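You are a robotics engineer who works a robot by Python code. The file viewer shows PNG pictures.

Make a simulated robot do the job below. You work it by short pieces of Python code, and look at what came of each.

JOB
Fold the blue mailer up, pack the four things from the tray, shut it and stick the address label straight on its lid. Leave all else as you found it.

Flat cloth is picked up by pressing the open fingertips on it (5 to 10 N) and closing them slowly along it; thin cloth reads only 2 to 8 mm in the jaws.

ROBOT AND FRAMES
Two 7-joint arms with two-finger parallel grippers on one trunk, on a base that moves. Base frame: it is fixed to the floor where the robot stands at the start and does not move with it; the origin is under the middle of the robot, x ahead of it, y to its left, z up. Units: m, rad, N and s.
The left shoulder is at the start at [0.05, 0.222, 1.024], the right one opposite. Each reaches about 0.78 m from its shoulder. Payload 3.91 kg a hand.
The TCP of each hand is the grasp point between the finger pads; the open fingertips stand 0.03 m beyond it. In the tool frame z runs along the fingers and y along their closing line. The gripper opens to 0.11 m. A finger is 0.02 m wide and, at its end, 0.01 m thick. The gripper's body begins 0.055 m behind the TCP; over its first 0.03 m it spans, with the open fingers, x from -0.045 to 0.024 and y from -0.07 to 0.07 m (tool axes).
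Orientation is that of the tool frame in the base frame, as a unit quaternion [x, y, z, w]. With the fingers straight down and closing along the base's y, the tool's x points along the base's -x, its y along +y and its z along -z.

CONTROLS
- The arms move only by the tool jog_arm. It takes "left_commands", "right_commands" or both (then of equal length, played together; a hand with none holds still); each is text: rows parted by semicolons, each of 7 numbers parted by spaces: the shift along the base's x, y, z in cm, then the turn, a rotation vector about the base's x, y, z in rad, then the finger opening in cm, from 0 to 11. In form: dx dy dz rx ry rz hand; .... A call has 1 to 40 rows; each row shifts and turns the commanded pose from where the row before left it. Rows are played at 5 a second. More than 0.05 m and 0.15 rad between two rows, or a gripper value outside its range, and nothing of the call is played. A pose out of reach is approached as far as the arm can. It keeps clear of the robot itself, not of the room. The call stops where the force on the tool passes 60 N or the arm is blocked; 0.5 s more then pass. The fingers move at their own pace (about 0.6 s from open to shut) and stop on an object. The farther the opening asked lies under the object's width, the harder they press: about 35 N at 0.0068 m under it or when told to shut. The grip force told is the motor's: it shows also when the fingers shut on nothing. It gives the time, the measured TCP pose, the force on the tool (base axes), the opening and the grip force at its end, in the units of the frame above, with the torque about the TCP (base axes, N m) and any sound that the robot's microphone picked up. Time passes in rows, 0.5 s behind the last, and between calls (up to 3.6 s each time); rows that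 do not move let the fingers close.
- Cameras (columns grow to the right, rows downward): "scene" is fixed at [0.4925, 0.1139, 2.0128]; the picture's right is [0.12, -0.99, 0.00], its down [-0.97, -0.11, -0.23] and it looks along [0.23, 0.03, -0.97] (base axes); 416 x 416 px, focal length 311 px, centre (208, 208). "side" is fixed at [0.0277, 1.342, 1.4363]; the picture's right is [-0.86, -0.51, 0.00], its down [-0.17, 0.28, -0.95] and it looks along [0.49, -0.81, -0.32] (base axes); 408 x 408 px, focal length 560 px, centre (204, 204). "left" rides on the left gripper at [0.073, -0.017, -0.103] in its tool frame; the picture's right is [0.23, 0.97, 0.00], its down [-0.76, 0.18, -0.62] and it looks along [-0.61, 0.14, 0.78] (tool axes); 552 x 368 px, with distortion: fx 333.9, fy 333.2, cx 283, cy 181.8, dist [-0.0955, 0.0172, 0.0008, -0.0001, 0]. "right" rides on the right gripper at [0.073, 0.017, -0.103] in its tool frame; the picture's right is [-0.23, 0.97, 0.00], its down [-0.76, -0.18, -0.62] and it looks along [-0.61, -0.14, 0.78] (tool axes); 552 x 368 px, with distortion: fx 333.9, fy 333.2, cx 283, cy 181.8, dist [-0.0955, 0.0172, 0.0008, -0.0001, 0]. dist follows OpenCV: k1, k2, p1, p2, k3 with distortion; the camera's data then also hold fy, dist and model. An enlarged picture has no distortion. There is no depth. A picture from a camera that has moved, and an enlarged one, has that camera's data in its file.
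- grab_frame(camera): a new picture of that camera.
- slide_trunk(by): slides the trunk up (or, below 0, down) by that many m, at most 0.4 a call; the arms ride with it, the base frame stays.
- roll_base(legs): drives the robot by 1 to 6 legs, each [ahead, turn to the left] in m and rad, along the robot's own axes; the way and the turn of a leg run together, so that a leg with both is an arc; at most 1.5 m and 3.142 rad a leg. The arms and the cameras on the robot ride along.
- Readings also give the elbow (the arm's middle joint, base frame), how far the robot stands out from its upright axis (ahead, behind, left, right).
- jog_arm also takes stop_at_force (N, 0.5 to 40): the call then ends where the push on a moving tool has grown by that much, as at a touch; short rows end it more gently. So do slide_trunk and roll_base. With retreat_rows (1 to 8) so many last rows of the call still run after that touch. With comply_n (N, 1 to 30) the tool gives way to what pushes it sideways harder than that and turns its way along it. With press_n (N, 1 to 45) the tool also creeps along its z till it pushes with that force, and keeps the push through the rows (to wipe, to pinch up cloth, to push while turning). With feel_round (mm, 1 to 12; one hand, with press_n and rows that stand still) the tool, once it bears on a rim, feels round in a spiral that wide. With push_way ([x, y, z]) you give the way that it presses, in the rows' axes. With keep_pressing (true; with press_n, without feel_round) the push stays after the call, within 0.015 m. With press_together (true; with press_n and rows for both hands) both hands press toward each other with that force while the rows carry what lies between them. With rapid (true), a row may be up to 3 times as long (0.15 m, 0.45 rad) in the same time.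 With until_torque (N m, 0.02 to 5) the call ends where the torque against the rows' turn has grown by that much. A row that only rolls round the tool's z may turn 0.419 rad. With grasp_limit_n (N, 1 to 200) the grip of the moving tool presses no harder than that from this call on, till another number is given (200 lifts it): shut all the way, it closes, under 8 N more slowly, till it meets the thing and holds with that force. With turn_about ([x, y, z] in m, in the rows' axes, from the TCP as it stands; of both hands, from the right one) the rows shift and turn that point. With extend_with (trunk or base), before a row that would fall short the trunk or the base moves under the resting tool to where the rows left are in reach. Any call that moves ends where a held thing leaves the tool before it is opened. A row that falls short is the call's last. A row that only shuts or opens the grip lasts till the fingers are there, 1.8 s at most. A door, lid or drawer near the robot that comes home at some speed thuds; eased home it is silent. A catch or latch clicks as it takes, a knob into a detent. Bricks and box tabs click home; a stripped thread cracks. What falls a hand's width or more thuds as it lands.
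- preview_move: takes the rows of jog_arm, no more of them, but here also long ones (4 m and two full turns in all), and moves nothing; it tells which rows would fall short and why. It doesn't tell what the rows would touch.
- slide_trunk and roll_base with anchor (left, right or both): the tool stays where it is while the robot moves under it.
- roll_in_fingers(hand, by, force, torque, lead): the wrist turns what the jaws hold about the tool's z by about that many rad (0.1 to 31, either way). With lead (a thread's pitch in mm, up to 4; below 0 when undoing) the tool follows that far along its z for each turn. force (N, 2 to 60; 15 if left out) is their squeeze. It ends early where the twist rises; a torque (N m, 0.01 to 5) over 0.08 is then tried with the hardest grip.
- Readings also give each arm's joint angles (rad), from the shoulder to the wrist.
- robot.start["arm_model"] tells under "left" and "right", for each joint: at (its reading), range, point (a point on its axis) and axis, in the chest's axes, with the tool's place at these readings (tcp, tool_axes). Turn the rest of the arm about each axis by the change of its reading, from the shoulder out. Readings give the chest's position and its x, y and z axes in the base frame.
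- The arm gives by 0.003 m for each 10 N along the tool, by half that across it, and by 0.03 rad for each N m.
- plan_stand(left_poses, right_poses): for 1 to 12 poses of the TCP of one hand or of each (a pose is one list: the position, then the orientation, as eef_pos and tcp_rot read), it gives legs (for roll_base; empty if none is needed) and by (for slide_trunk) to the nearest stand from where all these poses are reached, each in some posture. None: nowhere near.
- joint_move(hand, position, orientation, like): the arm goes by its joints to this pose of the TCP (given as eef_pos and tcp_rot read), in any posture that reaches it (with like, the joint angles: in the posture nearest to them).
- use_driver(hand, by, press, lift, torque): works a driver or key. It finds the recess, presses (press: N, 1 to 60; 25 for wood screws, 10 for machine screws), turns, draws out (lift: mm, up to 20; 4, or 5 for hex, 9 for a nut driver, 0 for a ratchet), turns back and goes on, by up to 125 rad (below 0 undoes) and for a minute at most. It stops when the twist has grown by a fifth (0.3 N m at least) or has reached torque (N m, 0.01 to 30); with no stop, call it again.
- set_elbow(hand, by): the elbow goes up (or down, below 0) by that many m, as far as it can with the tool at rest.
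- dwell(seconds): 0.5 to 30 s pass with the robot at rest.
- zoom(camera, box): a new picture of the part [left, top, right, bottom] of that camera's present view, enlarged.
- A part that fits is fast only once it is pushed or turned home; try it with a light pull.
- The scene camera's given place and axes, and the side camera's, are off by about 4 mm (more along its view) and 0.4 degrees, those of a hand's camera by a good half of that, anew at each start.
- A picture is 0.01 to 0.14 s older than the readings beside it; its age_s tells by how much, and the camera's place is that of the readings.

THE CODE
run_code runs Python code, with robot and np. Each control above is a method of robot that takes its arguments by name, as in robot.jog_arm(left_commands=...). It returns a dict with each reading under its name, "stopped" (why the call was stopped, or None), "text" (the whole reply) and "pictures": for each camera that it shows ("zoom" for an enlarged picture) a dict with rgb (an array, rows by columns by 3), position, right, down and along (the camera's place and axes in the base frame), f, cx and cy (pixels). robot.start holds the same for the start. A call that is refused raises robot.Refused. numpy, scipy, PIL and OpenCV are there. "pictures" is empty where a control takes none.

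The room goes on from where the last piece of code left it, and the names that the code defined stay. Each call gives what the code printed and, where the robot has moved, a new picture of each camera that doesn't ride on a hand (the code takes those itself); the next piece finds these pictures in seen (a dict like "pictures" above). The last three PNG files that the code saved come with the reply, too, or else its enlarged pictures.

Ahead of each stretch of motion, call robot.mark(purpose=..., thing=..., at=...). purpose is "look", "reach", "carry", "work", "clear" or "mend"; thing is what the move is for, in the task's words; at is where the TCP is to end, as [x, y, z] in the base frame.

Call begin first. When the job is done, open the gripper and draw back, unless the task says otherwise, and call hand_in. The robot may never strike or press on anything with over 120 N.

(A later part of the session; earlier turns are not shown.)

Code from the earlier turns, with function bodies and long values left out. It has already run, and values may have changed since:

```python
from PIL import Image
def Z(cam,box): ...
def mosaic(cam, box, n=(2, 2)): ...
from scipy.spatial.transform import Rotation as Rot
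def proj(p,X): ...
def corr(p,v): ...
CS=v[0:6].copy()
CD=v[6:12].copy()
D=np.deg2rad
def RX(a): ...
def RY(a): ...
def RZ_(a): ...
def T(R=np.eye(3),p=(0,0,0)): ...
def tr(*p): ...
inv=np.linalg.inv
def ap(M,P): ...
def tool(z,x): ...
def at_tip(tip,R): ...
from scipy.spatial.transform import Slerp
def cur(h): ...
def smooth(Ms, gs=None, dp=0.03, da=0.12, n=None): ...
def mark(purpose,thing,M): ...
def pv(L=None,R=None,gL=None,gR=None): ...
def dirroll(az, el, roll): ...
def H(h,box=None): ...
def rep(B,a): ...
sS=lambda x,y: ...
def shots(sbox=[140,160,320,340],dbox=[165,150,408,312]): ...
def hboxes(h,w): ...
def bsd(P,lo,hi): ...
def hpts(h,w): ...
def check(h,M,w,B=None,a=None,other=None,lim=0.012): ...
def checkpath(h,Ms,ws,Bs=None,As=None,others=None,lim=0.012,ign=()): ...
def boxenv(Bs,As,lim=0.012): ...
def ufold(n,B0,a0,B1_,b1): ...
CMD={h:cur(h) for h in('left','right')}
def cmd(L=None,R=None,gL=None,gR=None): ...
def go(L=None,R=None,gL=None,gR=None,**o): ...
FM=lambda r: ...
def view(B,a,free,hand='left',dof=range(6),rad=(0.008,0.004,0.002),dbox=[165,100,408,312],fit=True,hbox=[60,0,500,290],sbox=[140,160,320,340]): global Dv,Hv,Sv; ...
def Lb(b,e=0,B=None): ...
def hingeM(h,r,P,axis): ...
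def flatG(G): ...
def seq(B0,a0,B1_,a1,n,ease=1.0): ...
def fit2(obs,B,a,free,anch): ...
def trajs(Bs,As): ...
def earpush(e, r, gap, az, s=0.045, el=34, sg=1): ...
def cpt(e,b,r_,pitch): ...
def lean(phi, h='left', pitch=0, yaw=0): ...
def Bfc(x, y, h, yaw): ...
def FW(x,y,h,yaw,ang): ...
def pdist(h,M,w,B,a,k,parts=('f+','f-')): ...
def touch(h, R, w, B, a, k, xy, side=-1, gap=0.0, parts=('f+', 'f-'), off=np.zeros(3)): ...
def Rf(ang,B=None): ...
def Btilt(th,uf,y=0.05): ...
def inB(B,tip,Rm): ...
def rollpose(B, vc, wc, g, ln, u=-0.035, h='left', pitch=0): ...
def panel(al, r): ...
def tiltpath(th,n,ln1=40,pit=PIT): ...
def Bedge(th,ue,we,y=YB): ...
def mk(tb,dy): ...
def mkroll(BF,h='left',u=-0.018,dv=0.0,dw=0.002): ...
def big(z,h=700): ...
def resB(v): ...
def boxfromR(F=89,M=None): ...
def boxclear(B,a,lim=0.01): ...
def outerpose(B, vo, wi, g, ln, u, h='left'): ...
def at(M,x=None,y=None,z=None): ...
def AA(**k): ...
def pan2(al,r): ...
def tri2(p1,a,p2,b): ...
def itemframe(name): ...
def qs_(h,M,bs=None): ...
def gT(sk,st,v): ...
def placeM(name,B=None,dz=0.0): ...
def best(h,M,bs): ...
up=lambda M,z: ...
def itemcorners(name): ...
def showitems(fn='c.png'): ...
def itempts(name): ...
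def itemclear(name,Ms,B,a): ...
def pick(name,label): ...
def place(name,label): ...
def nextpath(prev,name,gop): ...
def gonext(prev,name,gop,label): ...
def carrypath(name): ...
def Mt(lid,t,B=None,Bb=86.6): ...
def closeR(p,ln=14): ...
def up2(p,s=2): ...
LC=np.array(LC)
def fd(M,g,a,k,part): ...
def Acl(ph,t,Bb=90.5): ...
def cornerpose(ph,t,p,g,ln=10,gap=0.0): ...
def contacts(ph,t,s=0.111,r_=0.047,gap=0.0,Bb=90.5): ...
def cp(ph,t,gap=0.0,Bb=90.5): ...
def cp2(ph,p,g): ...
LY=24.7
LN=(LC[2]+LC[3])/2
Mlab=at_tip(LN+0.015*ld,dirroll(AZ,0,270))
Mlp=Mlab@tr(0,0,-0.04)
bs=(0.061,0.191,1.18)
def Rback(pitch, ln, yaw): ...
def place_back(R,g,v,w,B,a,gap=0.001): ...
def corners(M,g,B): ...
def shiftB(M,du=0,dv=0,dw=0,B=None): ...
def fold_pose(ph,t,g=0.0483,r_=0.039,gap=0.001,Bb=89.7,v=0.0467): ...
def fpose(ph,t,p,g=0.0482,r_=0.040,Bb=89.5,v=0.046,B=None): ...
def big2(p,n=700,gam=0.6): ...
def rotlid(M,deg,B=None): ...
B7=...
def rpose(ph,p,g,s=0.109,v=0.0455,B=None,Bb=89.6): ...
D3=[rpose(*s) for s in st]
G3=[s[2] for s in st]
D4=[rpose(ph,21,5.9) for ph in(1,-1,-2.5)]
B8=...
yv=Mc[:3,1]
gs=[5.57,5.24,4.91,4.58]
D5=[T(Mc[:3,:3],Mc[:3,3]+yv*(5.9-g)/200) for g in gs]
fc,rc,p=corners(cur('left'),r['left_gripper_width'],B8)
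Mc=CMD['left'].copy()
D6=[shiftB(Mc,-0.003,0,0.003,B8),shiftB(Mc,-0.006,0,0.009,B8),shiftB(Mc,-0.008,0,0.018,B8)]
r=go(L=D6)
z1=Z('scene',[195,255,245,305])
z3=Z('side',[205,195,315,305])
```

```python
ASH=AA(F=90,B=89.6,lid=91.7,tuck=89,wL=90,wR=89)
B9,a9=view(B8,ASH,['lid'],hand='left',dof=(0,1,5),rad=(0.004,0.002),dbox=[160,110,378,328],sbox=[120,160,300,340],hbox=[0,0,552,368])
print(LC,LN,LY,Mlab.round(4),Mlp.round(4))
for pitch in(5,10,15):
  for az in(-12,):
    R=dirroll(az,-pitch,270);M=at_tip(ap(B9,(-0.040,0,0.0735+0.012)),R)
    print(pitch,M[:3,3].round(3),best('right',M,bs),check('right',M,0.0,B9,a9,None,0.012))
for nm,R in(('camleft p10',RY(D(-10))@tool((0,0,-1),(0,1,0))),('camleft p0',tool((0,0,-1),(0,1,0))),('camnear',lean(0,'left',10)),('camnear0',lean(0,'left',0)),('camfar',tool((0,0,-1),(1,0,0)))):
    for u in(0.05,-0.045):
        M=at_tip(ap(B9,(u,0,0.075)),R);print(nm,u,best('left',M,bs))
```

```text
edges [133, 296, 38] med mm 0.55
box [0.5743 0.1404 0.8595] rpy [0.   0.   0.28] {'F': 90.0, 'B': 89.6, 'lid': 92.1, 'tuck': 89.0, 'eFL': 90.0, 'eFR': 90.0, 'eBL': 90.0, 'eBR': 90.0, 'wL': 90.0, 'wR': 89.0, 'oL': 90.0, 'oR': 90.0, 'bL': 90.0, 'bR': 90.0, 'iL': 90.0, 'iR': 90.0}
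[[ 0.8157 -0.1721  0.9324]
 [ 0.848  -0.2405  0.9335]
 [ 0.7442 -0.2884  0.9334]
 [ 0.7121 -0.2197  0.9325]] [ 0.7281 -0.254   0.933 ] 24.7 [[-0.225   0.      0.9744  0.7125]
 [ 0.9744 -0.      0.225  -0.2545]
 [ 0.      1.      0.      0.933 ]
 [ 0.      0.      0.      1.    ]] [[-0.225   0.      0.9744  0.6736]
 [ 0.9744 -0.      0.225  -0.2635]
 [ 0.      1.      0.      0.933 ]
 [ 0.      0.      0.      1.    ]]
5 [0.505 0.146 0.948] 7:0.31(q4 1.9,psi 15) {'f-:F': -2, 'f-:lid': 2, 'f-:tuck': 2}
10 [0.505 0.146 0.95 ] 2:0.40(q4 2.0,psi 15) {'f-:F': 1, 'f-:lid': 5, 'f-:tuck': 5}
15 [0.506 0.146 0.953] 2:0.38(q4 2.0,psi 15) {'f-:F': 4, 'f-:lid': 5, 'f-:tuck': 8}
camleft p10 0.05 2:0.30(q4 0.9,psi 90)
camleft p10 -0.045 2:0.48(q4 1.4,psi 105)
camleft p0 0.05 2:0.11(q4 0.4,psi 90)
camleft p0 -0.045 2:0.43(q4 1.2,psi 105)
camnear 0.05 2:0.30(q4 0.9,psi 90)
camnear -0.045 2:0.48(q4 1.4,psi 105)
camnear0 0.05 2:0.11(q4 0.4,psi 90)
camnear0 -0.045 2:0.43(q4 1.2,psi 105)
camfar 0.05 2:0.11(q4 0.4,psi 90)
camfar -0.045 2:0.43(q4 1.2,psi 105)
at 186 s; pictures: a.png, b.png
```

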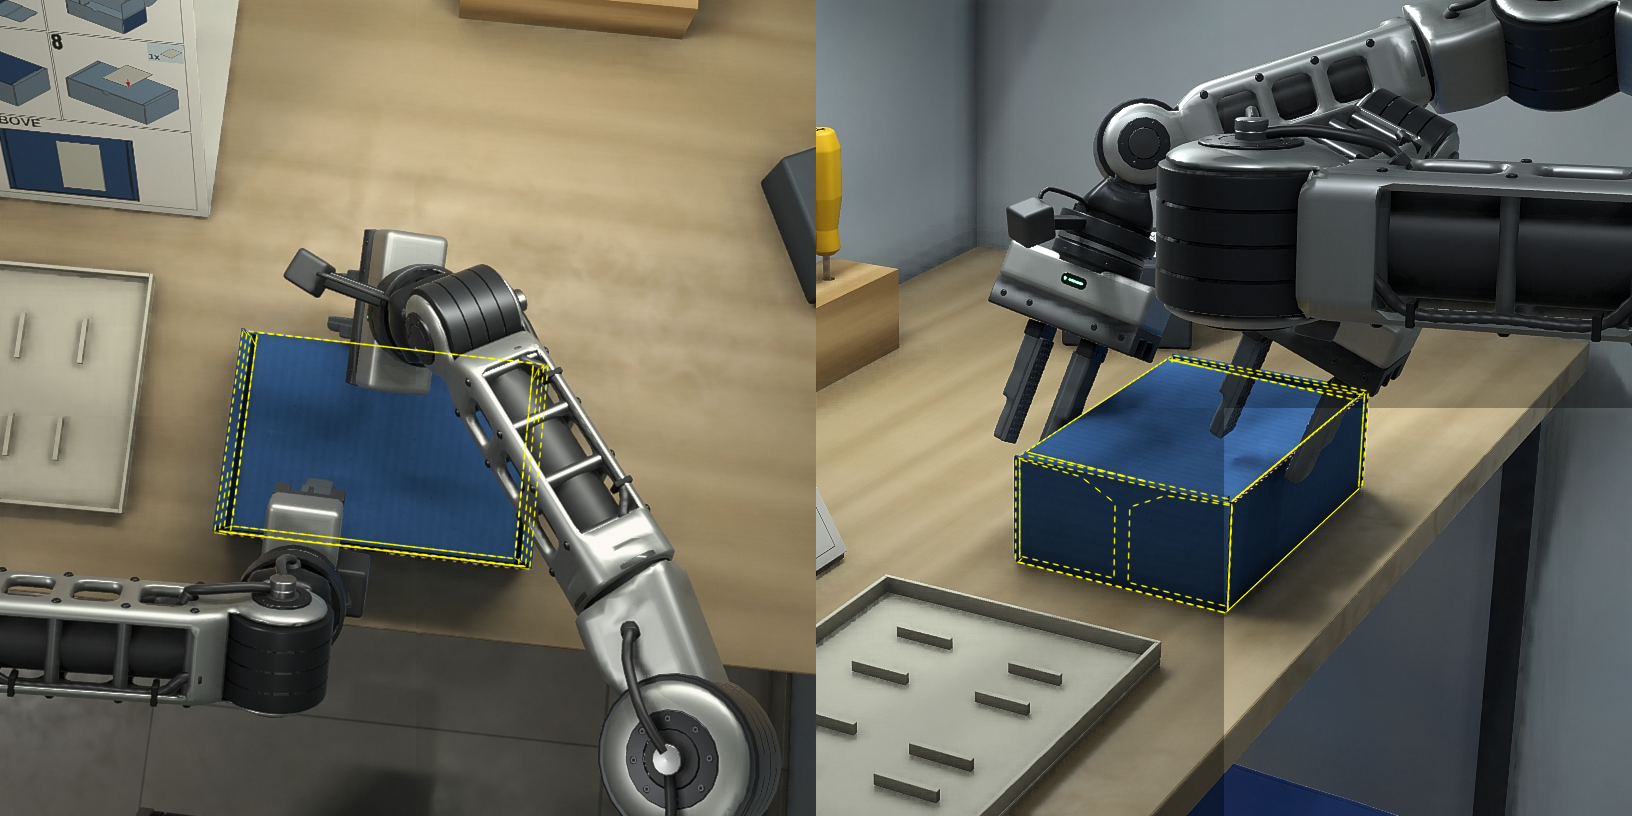

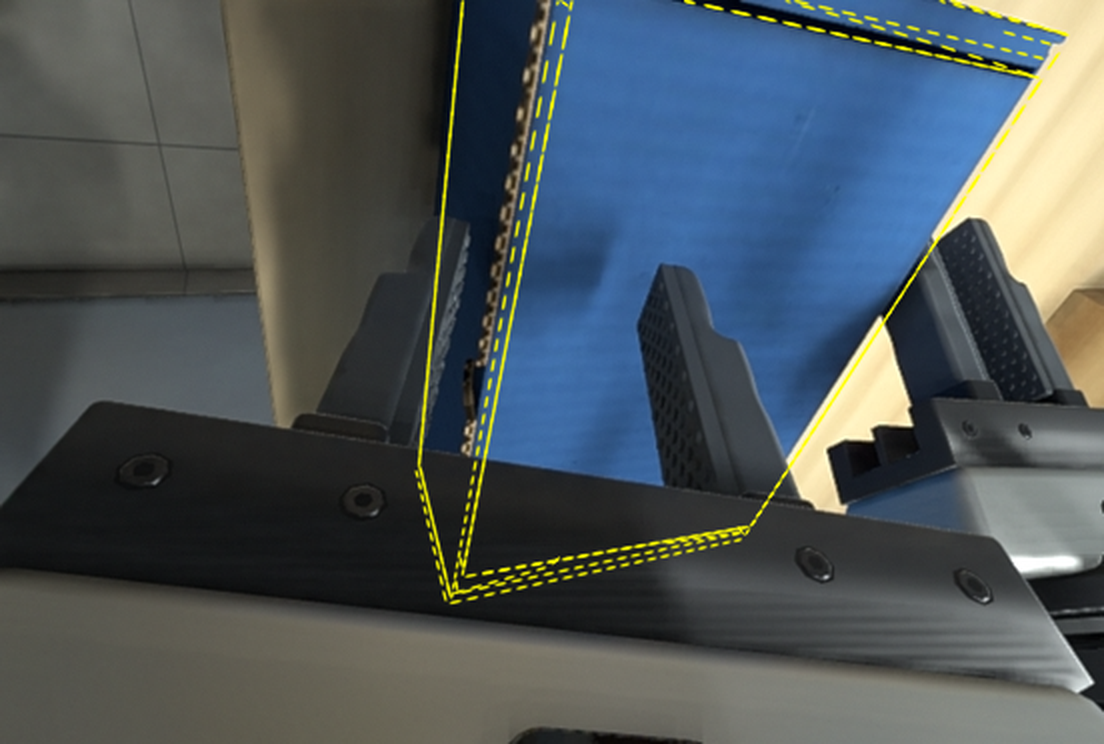

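```python
z1=Z('scene',[280,178,336,234]);z3=Z('scene',[20,125,170,215]);
Image.fromarray(np.hstack([big2(z1,700,1),big2(Z('side',[215,155,275,215]),700,0.7)])).save('a.png')
Image.fromarray(big2(Z('side',[60,170,180,290]),900,0.9)).save('b.png')
```

```text
at 186 s; pictures: a.png, b.png
```

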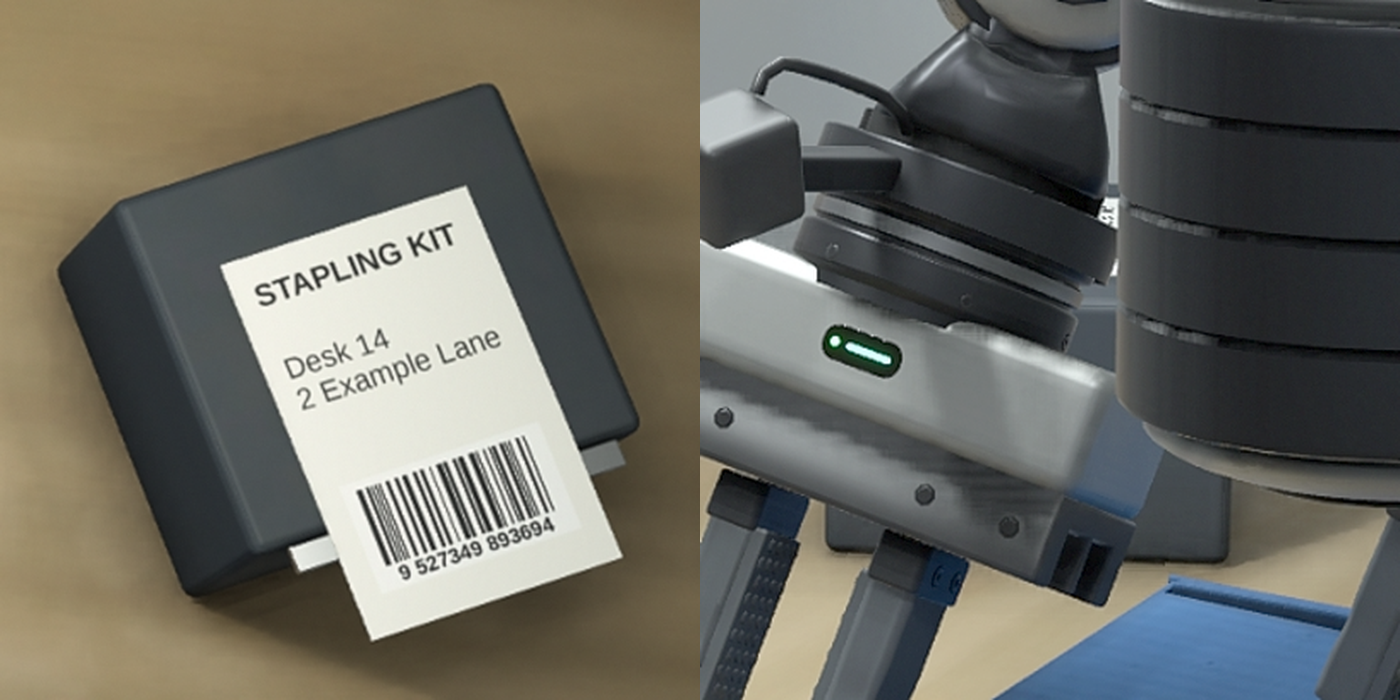

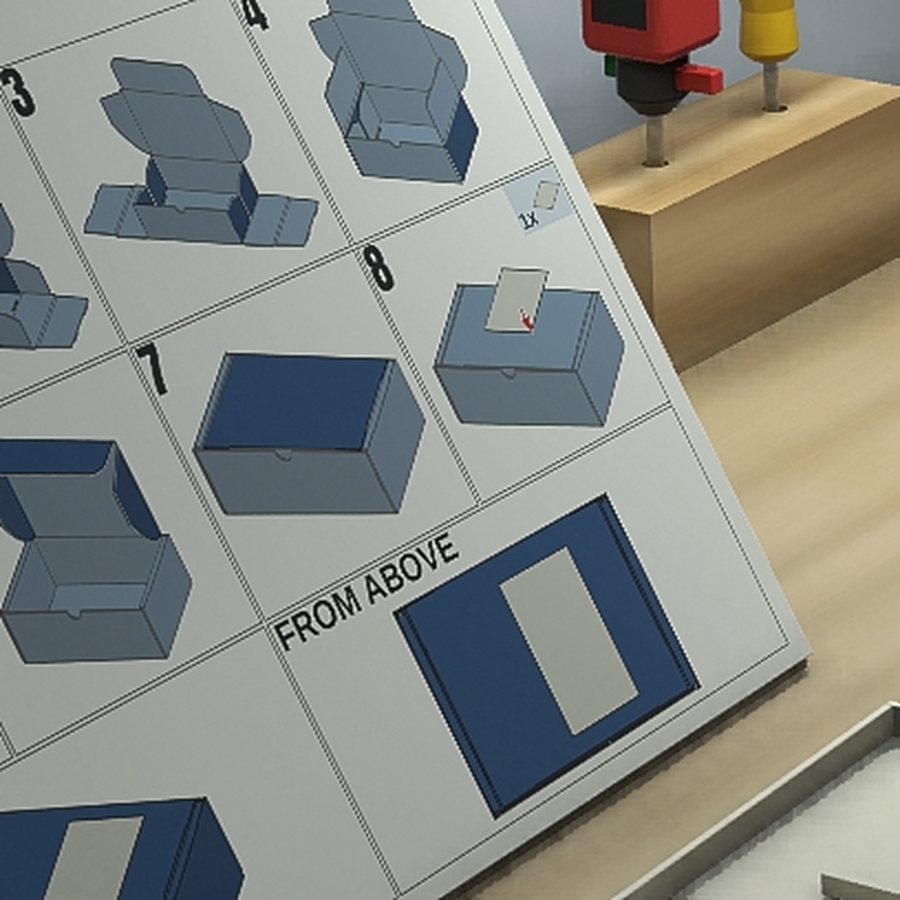

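```python
RB9=B9[:3,:3]
def Rpress(pitch,ln):return RB9@RY(D(-pitch))@RX(D(-ln))@tool((0,0,-1),(0,1,0))
RP=Rpress(10,18)
Lst=at_tip(ap(B9,(0.035,0.085,0.135)),RP)
for tip in((0.047,0,0.075),(0,0,0.075),(-0.045,0,0.075),(0.047,-0.03,0.075)):print(best('left',at_tip(ap(B9,tip),RP),bs))
print(best('left',Lst,bs))
Mlab2=Mlab.copy();Mlab2[2,3]=0.9326;Mlp2=Mlp.copy();Mlp2[2,3]=0.9335
M0=CMD['right']
Sl=Slerp([0,1],Rot.from_matrix([Mlp2[:3,:3],M0[:3,:3]]))
W3=shiftB(M0,0.008,-0.025,0.018);W2=T(Sl(0.8).as_matrix(),(0.675,0.04,0.99));W1=T(Sl(0.25).as_matrix(),(0.655,-0.17,0.975));W0=T(Mlp2[:3,:3],Mlp2[:3,3]+np.array([-0.012,0.004,0.004]))
PR=smooth([M0,W3,W2,W1,W0],dp=0.042,da=0.135)
PR+=[T(Mlab2[:3,:3],Mlp2[:3,3]*(1-s)+Mlab2[:3,3]*s) for s in(0.15,0.6,0.88,1.0)]
n=len(PR)
L0=CMD['left'];SlL=Slerp([0,1],Rot.from_matrix([L0[:3,:3],Lst[:3,:3]]))
PL=smooth([L0,T(SlL(0.1).as_matrix(),L0[:3,3]+np.array([-0.002,0.008,0.025])),T(SlL(0.5).as_matrix(),(0.545,0.222,1.018)),Lst],n=n-6)+[Lst]*6
GL=[4.58]*2+list(np.linspace(4.0,0,6))+[0]*(n-8)
print(n)
checkpath('right',PR,2.2,B9,a9,[('left',M,g/100) for M,g in zip(PL,GL)],0.015)
checkpath('left',PL,GL,B9,a9,[('right',M,0.022) for M in PR],0.015)
for M in PR:print(M[:3,3].round(3),check('right',M,0.022,B9,a9,None,0.015))
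pv(L=PL,R=PR,gL=GL)
```

```text
2:0.54(q4 1.1,psi 90)
2:0.64(q4 1.4,psi 90)
2:0.70(q4 1.6,psi 90)
2:0.44(q4 1.0,psi 90)
3:0.81(q4 1.4,psi 105)
16
 clearance right (mm,row): {}
 clearance left (mm,row): {}
[0.686 0.143 0.958] {}
[0.683 0.104 0.976] {}
[0.678 0.063 0.988] {}
[0.673 0.024 0.99 ] {}
[ 0.669 -0.013  0.989] {}
[ 0.664 -0.05   0.987] {}
[ 0.66  -0.086  0.984] {}
[ 0.657 -0.122  0.981] {}
[ 0.655 -0.157  0.977] {}
[ 0.655 -0.192  0.97 ] {}
[ 0.658 -0.226  0.955] {}
[ 0.662 -0.26   0.938] {}
[ 0.679 -0.262  0.933] {}
[ 0.697 -0.258  0.933] {}
[ 0.708 -0.256  0.933] {}
[ 0.713 -0.255  0.933] {}
preview: every row is in reach
at 186 s; pictures: scene, side
```

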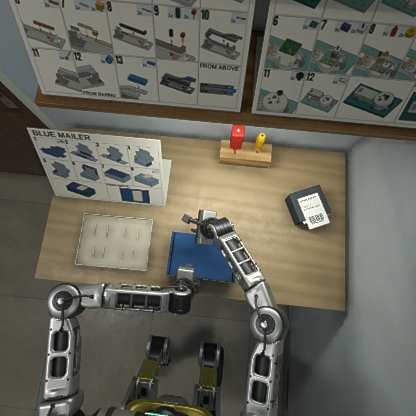

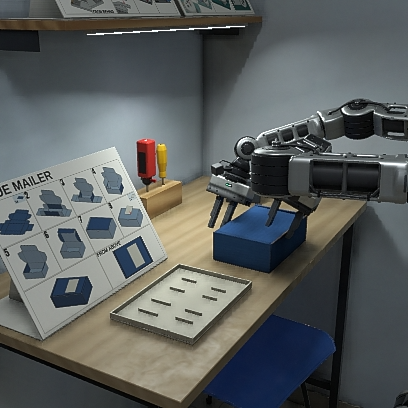

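```python
mark('reach','address label',PR[-1])
r=go(L=PL,R=PR,gL=GL)
Hr=H('right');im=Image.fromarray(Hr['rgb']).resize((1104,736),Image.LANCZOS);im.save('a.png')
z1=Z('scene',[285,195,345,255])
Image.fromarray(np.hstack([big2(z1,700,1),big2(Z('side',[225,155,285,215]),700,0.7)])).save('b.png')
```

```text
t 190.1 stopped None chest [0.0611, 0.1916, 1.1828]
  left [0.6042, 0.2353, 1.0224] F [0.4, 0.2, 0.3] M [-0.02, -0.01, 0.03] w 0.0001 gf 27.5 q [1.513, 0.408, -1.424, 1.372, 1.539, -1.335, -0.642] el [0.393, 0.5124, 1.1692]
  right [0.7118, -0.2551, 0.9334] F [0.1, 0.7, 0.0] M [0.03, -0.02, -0.01] w 0.022 gf 0.0 q [0.681, 0.787, -0.688, 0.805, 0.058, 0.49, 2.489] el [0.2634, -0.2331, 1.0252]
  >> left joints allow a turn about the tool's z of: [2.269, -3.665]
  >> right joints allow a turn about the tool's z of: [0.698, -5.934]
   err left [ 0.3  0.4 -0.2] mm 0.011 rad
   err right [-0.7 -0.6  0.8] mm 0.003 rad
at 190 s; pictures: scene, side, a.png, b.png
```

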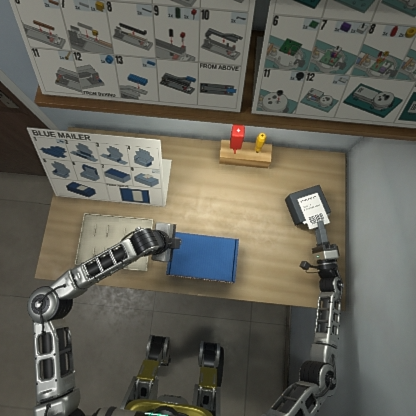

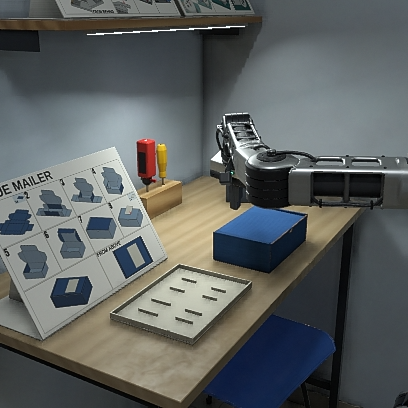

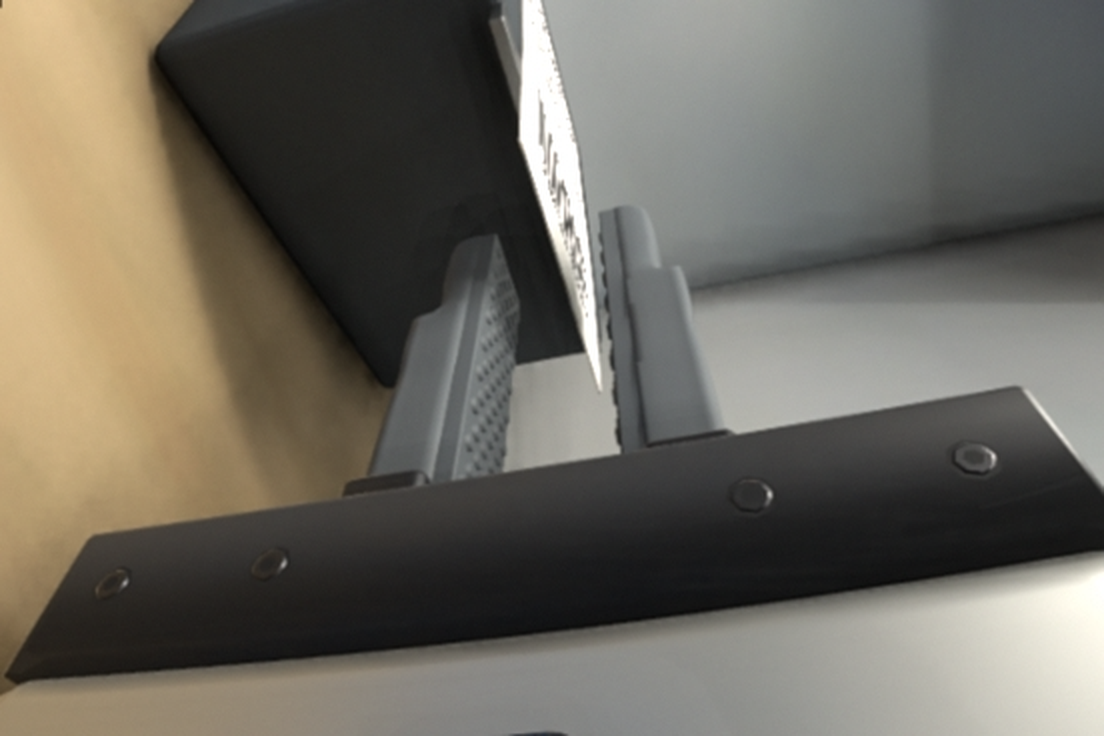

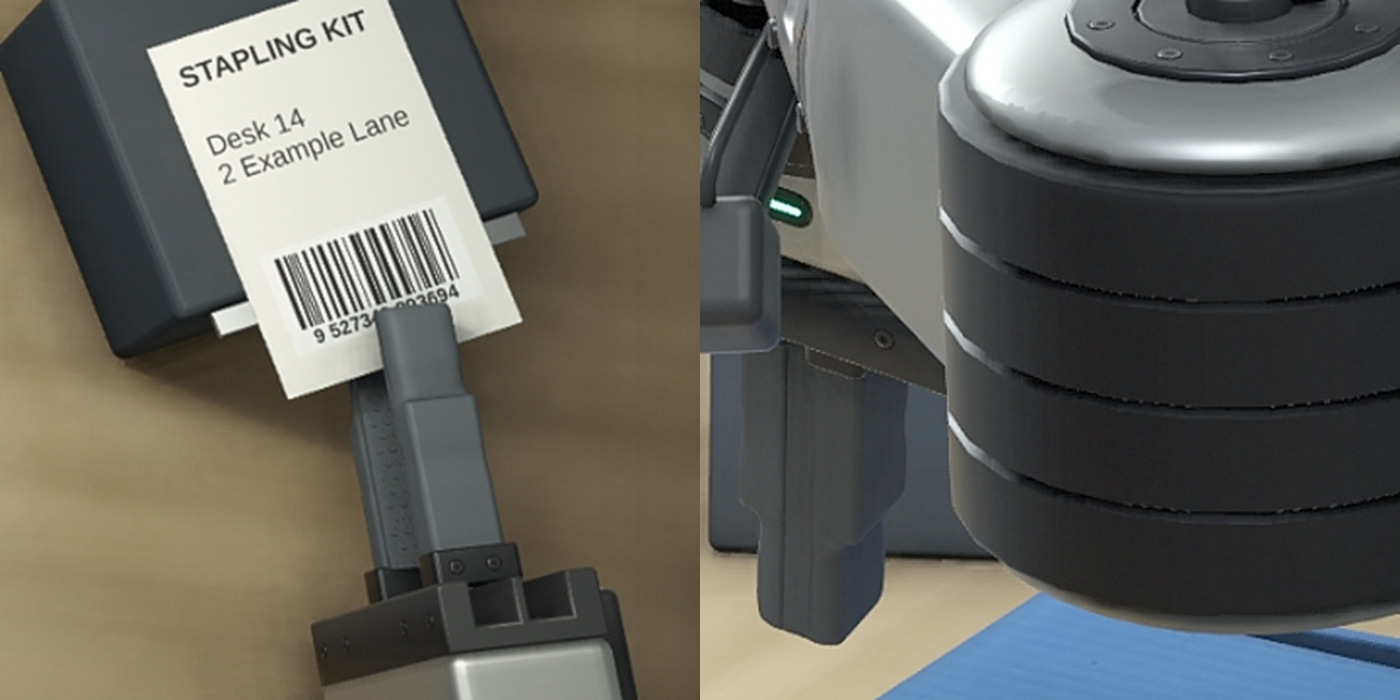

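```python
zr=Z('right',[215,0,345,220]);print(zr['rgb'].shape)
im=zr['rgb'].copy();import cv2
im=cv2.resize(im,None,fx=2,fy=2,interpolation=cv2.INTER_CUBIC)
Mr=cur('right')
P=proj(zr,LC);print(P)
for p in P:cv2.circle(im,(int(p[0]*2),int(p[1]*2)),4,(255,0,0),1)
Fp=np.array([[sx*0.01,sy*0.011,0.03] for sx in(1,-1) for sy in(1,-1,0)])
for p in proj(zr,ap(Mr,Fp)):cv2.circle(im,(int(p[0]*2),int(p[1]*2)),3,(0,255,0),1)
Image.fromarray(im).save('c.png')
B9b,a9b=view(B9,a9,['lid'],hand='left',dof=(0,1,5),rad=(0.004,0.002),dbox=[190,180,330,320],sbox=[150,205,260,315],hbox=[0,0,552,368])
```

```text
(372, 552, 3)
[[245.4378 -48.5768]
 [293.1536 138.3984]
 [316.173  345.269 ]
 [249.7708 140.392 ]]
edges [248, 351, 36] med mm 0.63
box [0.5744 0.1398 0.8595] rpy [0.   0.   0.15] {'F': 90.0, 'B': 89.6, 'lid': 92.4, 'tuck': 89.0, 'eFL': 90.0, 'eFR': 90.0, 'eBL': 90.0, 'eBR': 90.0, 'wL': 90.0, 'wR': 89.0, 'oL': 90.0, 'oR': 90.0, 'bL': 90.0, 'bR': 90.0, 'iL': 90.0, 'iR': 90.0}
at 190 s; pictures: c.png, a.png, b.png
```

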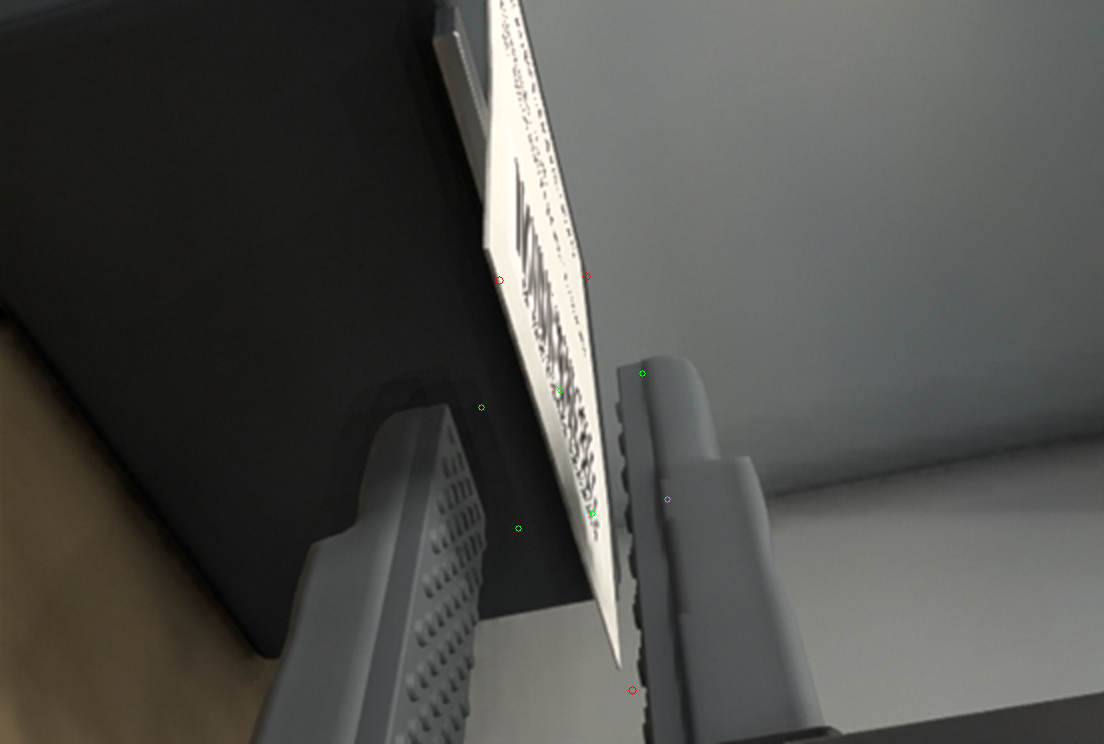

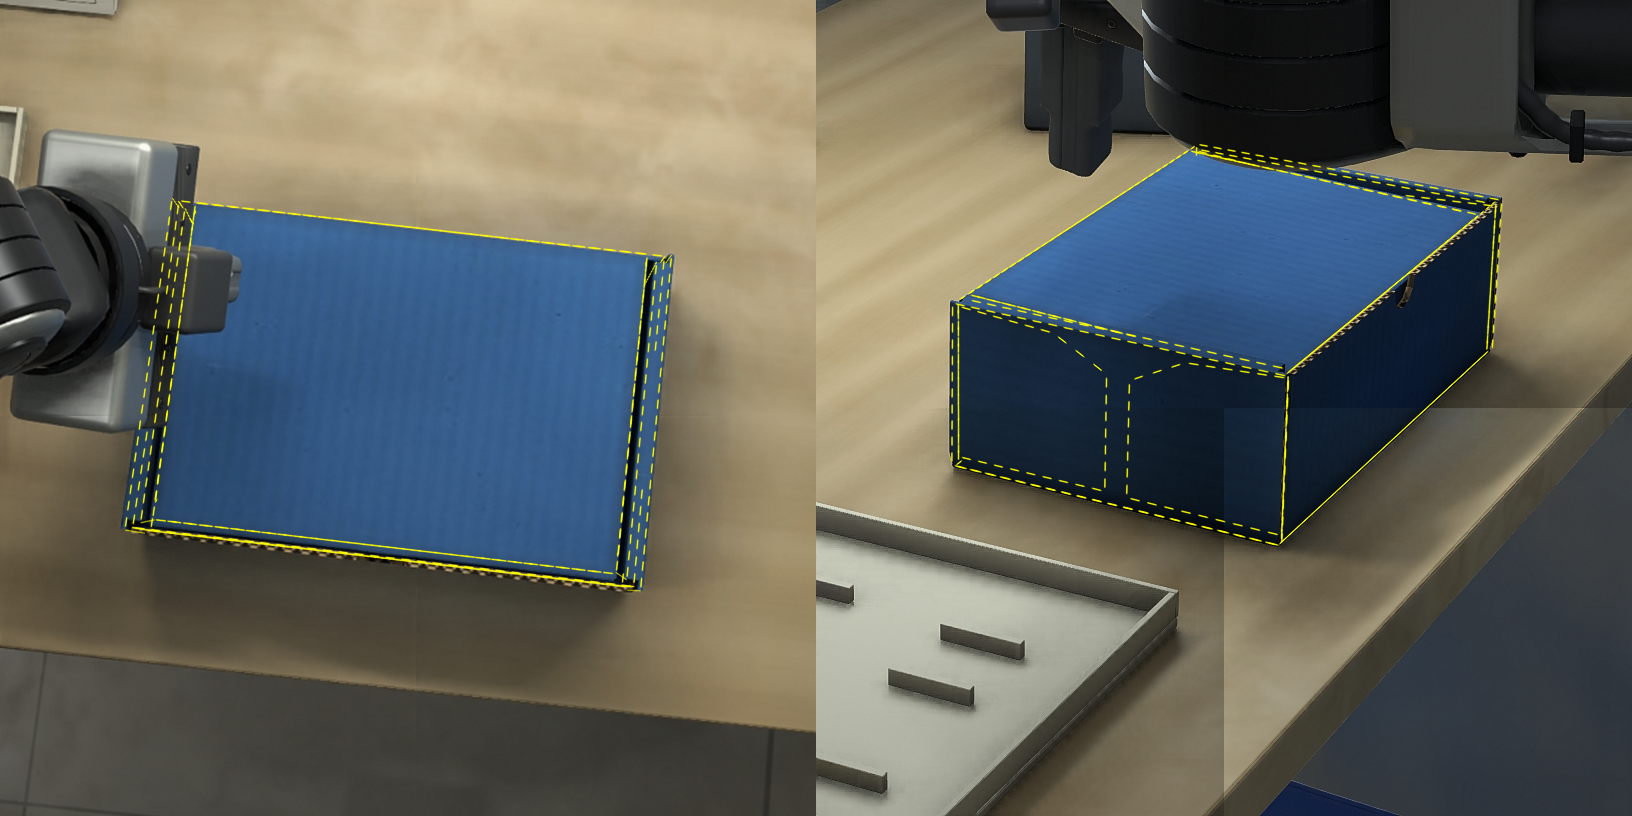

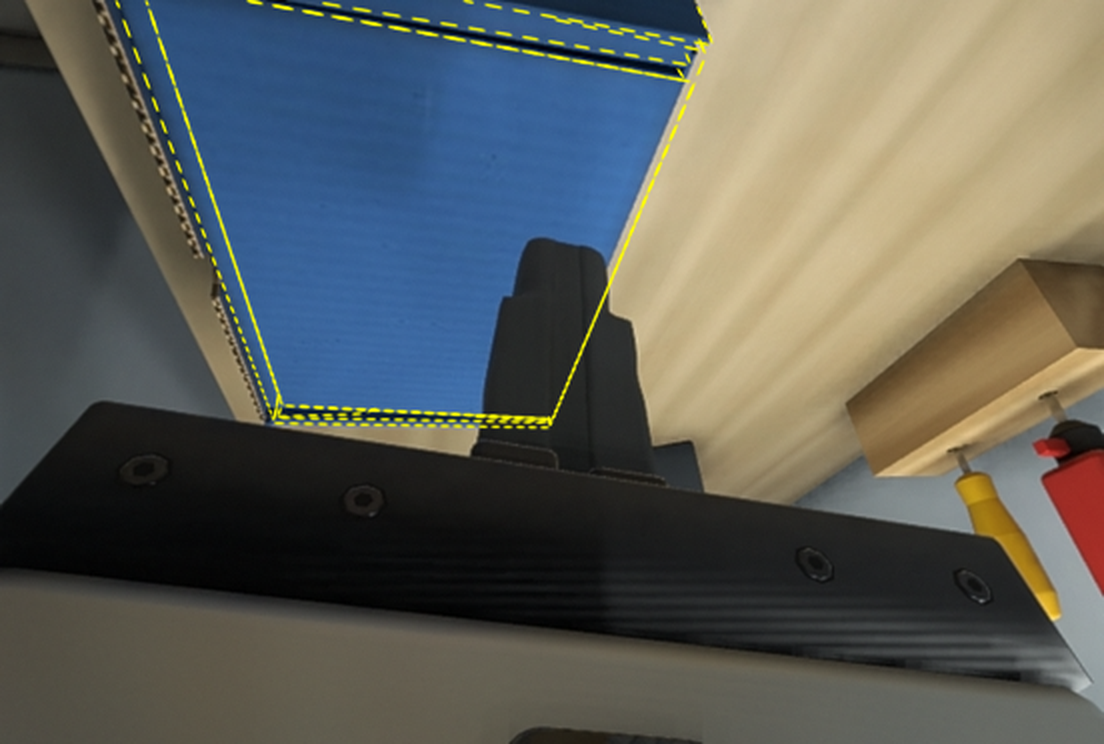

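```python
B9=B9b;a9=a9b;RB9=B9[:3,:3]
Mg=CMD['right'].copy();Mg[2,3]+=0.0025;Mg[:3,3]+=Mg[:3,2]*0.001
mark('reach','address label',Mg)
r=go(R=[Mg,Mg,Mg],gR=[1.2,0.6,0])
zr=Z('right',[215,0,345,220])
Image.fromarray(cv2.resize(zr['rgb'],None,fx=2,fy=2,interpolation=cv2.INTER_CUBIC)).save('c.png')
Image.fromarray(big2(Z('scene',[285,185,345,245]),700,1)).save('b.png')
```

```text
t 190.9 stopped None chest [0.061, 0.1917, 1.1829]
  left [0.6041, 0.2354, 1.0224] F [0.2, 0.1, -0.9] M [0.0, 0.0, -0.02] w 0.0001 gf 27.2 q [1.513, 0.408, -1.424, 1.37, 1.539, -1.335, -0.642] el [0.393, 0.5124, 1.1692]
  right [0.713, -0.2546, 0.9343] F [0.2, 1.0, 1.8] M [0.07, -0.03, 0.02] w 0.0002 gf 34.5 q [0.684, 0.789, -0.691, 0.808, 0.058, 0.487, 2.494] el [0.2619, -0.2326, 1.0208]
  >> left_mean force: [-0.03, -0.01, -0.01]
  >> right_mean force: [-0.09, 0.01, 1.06]
  >> right joints allow a turn about the tool's z of: [0.698, -5.934]
   err right [-0.5 -0.3 -0.8] mm 0.005 rad
at 191 s; pictures: scene, side, c.png, b.png
```

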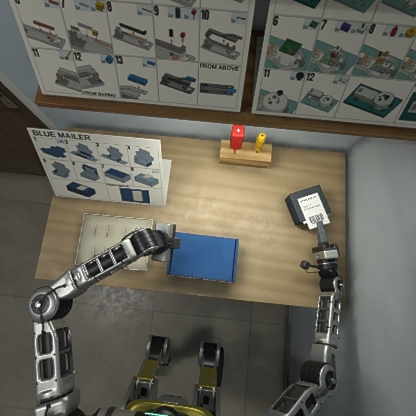

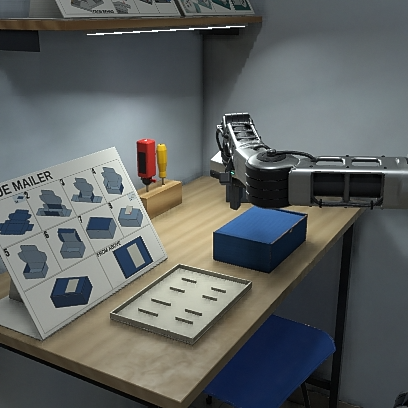

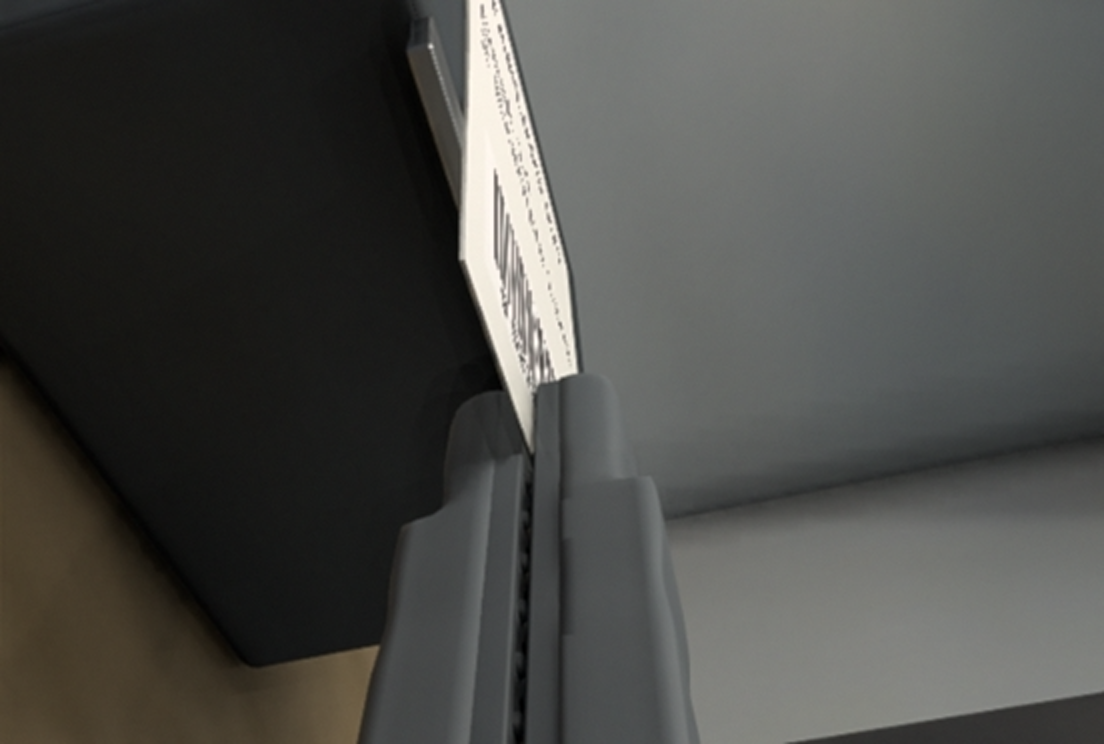

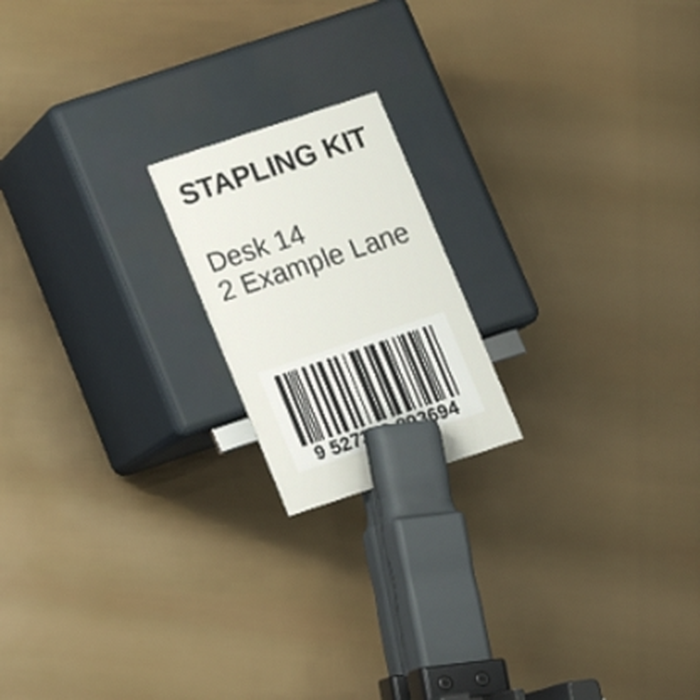

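```python
Mr=cur('right')
LF=T(RZ_(D(LY)),(LN[0],LN[1],Mr[2,3]))     # label frame: near-edge middle, x along it
HL=inv(Mr)@LF
Fe=LF@tr(0.114,0,0)
def peel(d,upz=0):
    M=Fe@T(RY(D(d)))@inv(Fe)@CMD['right'];M[2,3]+=upz;return M
PP1=[peel(2,0.001),peel(4.5,0.003),peel(7,0.007),peel(8,0.014),peel(8,0.022)]
print([M[:3,3].round(4) for M in PP1])
mark('work','address label (peel it off the dispenser)',PP1[-1])
r=go(R=PP1,stop_at_force=10)
if r['stopped']:CMD['left']=cur('left');CMD['right']=cur('right')
zr=Z('right',[170,0,400,230])
Image.fromarray(cv2.resize(zr['rgb'],None,fx=2,fy=2,interpolation=cv2.INTER_CUBIC)).save('c.png')
Image.fromarray(big2(Z('scene',[285,185,345,245]),700,1)).save('b.png')
```

```text
[array([ 0.7136, -0.2542,  0.9405]), array([ 0.7139, -0.2541,  0.9481]), array([ 0.7145, -0.2538,  0.9576]), array([ 0.7147, -0.2537,  0.9668]), array([ 0.7147, -0.2537,  0.9748])]
t 193.0 stopped None chest [0.0611, 0.1916, 1.1828]
  left [0.6042, 0.2353, 1.0223] F [0.0, 0.0, 0.7] M [0.03, -0.01, -0.01] w 0.0001 gf 26.9 q [1.513, 0.408, -1.424, 1.37, 1.539, -1.335, -0.642] el [0.393, 0.5124, 1.1692]
  right [0.7149, -0.2534, 0.9734] F [1.0, -0.4, 0.5] M [0.02, 0.01, -0.02] w 0.0002 gf 34.1 q [0.831, 0.976, -0.962, 1.03, 0.0, 0.265, 2.749] el [0.2555, -0.2679, 1.0687]
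  >> right joints allow a turn about the tool's z of: [0.873, -6.283]
   err right [ 0.2  0.3 -1.4] mm 0.006 rad
at 193 s; pictures: scene, side, c.png, b.png
```

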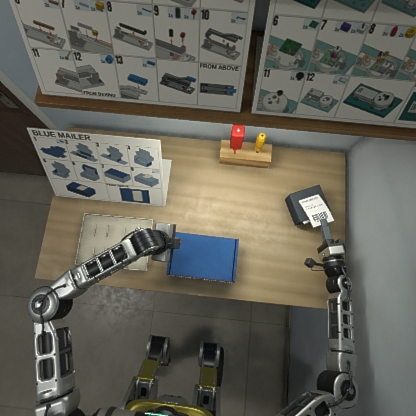

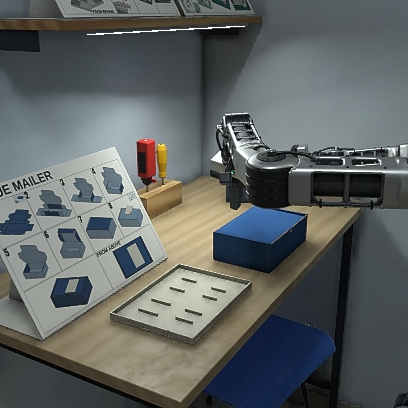

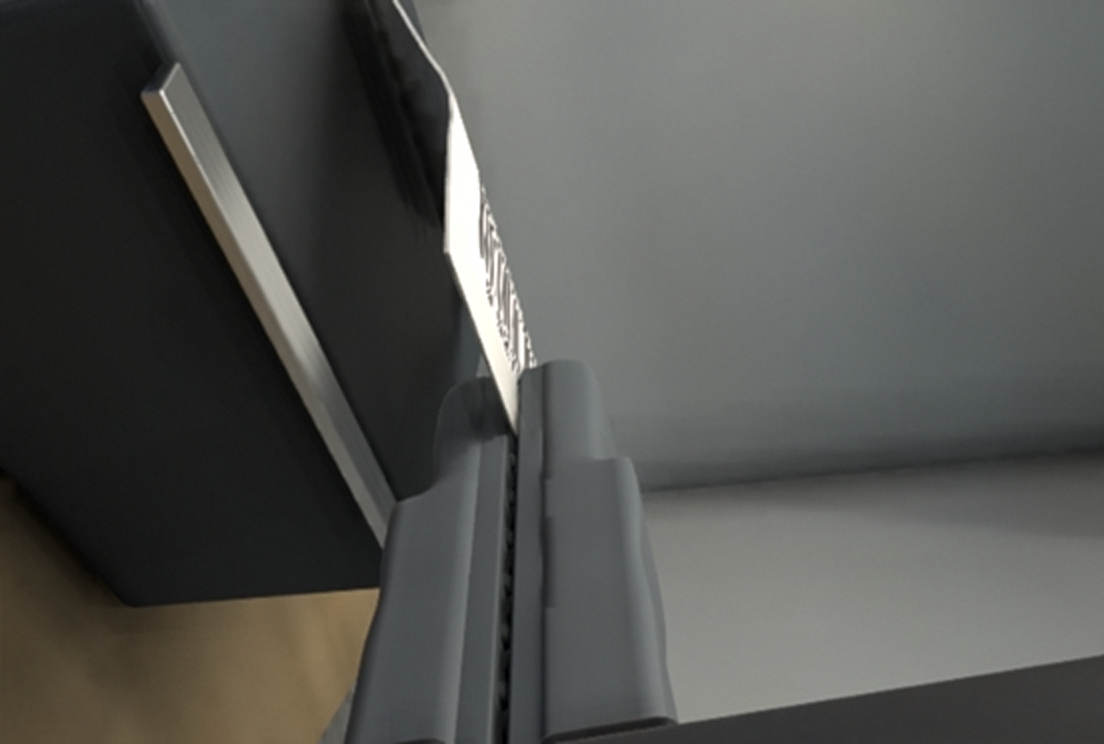

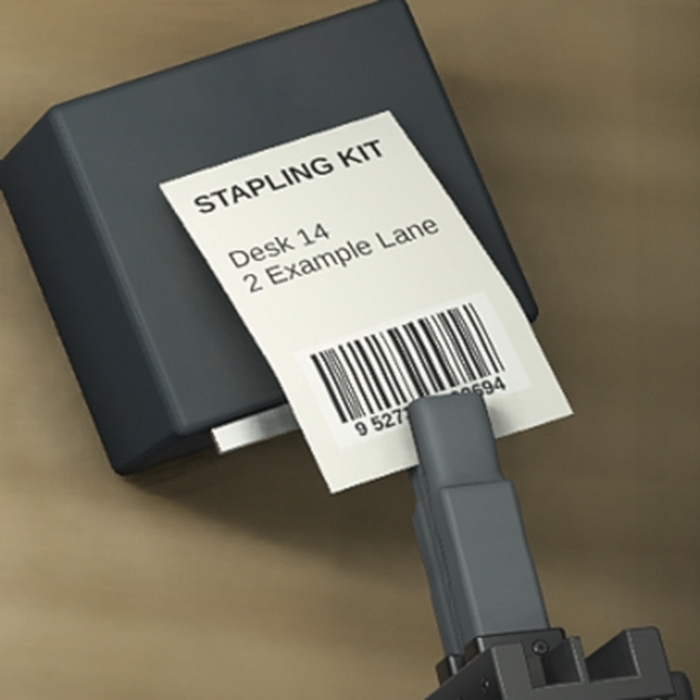

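```python
def labpose(u,v,w,pitch,dyaw=0):
    # hand pose for the label's near-edge middle at box (u,v,w), label pitched nose down
    return B9@tr(u,v,w)@T(RZ_(D(dyaw))@RY(D(pitch)))@inv(HL)
Mh=labpose(-0.055,0,0.135,6)
M0=CMD['right'];Sl=Slerp([0,1],Rot.from_matrix([M0[:3,:3],Mh[:3,:3]]))
PR=smooth([M0,T(Sl(0.1).as_matrix(),(0.695,-0.235,1.005)),T(Sl(0.45).as_matrix(),(0.59,-0.07,1.015)),T(Sl(0.9).as_matrix(),(0.515,0.11,1.005)),Mh],dp=0.036,da=0.1)
PR=PR[:-1]+[T(Mh[:3,:3],0.3*PR[-2][:3,3]+0.7*Mh[:3,3]),Mh]
print(len(PR),Mh[:3,3],best('right',Mh,bs))
checkpath('right',PR,0,B9,a9,('left',cur('left'),0),0.025)
pv(R=PR)
Mfin=labpose(-0.055,0,0.0735+0.0145,8);print(check('right',Mfin,0,B9,a9,None,0.015),best('right',Mfin,bs))
pv(R=PR+smooth([Mh,Mfin]))
```

```text
15 [0.5055 0.1454 0.996 ] 7:0.41(q4 2.0,psi 30)
 clearance right (mm,row): {}
preview: every row is in reach
{'f-:F': 0, 'f+:lid': 15, 'f-:lid': 5, 'f-:tuck': 5} 7:0.39(q4 1.9,psi 15)
preview: every row is in reach
at 193 s; pictures: scene, side
```

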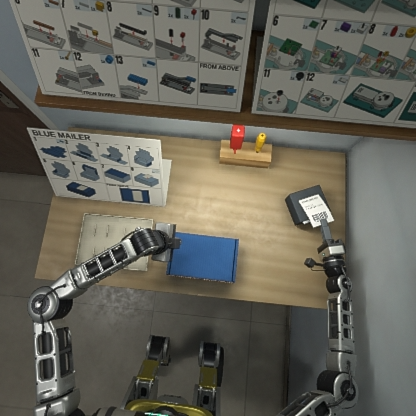

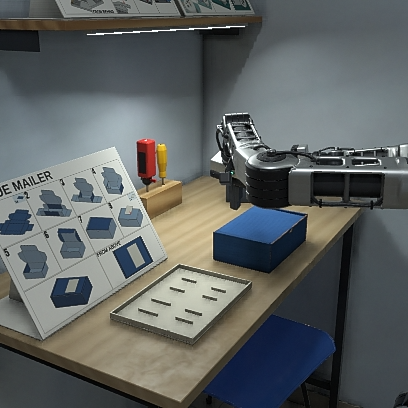

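```python
Mh=labpose(-0.055,0,0.157,6)
Sl=Slerp([0,1],Rot.from_matrix([M0[:3,:3],Mh[:3,:3]]))
PR=smooth([M0,T(Sl(0.1).as_matrix(),(0.695,-0.232,1.012)),T(Sl(0.45).as_matrix(),(0.59,-0.07,1.028)),T(Sl(0.9).as_matrix(),(0.515,0.11,1.023)),Mh],dp=0.036,da=0.1)
PR=PR[:-1]+[T(Mh[:3,:3],0.3*PR[-2][:3,3]+0.7*Mh[:3,3]),Mh]
checkpath('right',PR,0,B9,a9,('left',cur('left'),0),0.025)
if pv(R=PR):
    mark('carry','address label',Mh)
    r=go(R=PR)
    S1=corr(mosaic('scene',[160,215,250,305],(2,2)),CS);D1_=corr(mosaic('side',[200,150,320,270],(2,2)),CD)
    Image.fromarray(np.hstack([S1['rgb'],D1_['rgb']])).save('a.png')
    Hl=Z('left',[0,0,552,368]);Hr=Z('right',[0,0,552,368])
    Image.fromarray(cv2.resize(np.hstack([Hl['rgb'],Hr['rgb']]),None,fx=1.5,fy=1.5,interpolation=cv2.INTER_CUBIC)).save('b.png')
```

```text
clearance right (mm,row): {}
preview: every row is in reach
t 196.4 stopped None chest [0.0611, 0.1917, 1.1829]
  left [0.6041, 0.2353, 1.0223] F [-0.4, 0.0, -0.1] M [0.01, -0.05, 0.04] w 0.0001 gf 26.7 q [1.513, 0.408, -1.424, 1.37, 1.539, -1.335, -0.642] el [0.393, 0.5124, 1.1692]
  right [0.5056, 0.1476, 1.0186] F [-0.2, -0.1, 0.9] M [0.03, -0.02, 0.01] w 0.0002 gf 34.9 q [0.218, 0.049, -0.916, 2.065, -1.063, -1.349, 2.492] el [0.1868, -0.0293, 0.895]
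  >> right joints allow a turn about the tool's z of: [0.175, -6.109]
   err right [0.1 2.2 0.6] mm 0.005 rad
Traceback (most recent call last):
  File "code151", line 11, in <module>
    Image.fromarray(np.hstack([S1['rgb'],D1_['rgb']])).save('a.png')
                    ~~~~~~~~~^^^^^^^^^^^^^^^^^^^^^^^^
ValueError: all the input array dimensions except for the concatenation axis must match exactly, but along dimension 0, the array at index 0 has size 832 and the array at index 1 has size 816
at 196 s; pictures: scene, side, 888_zoom.png, 889_zoom.png, 890_zoom.png
```

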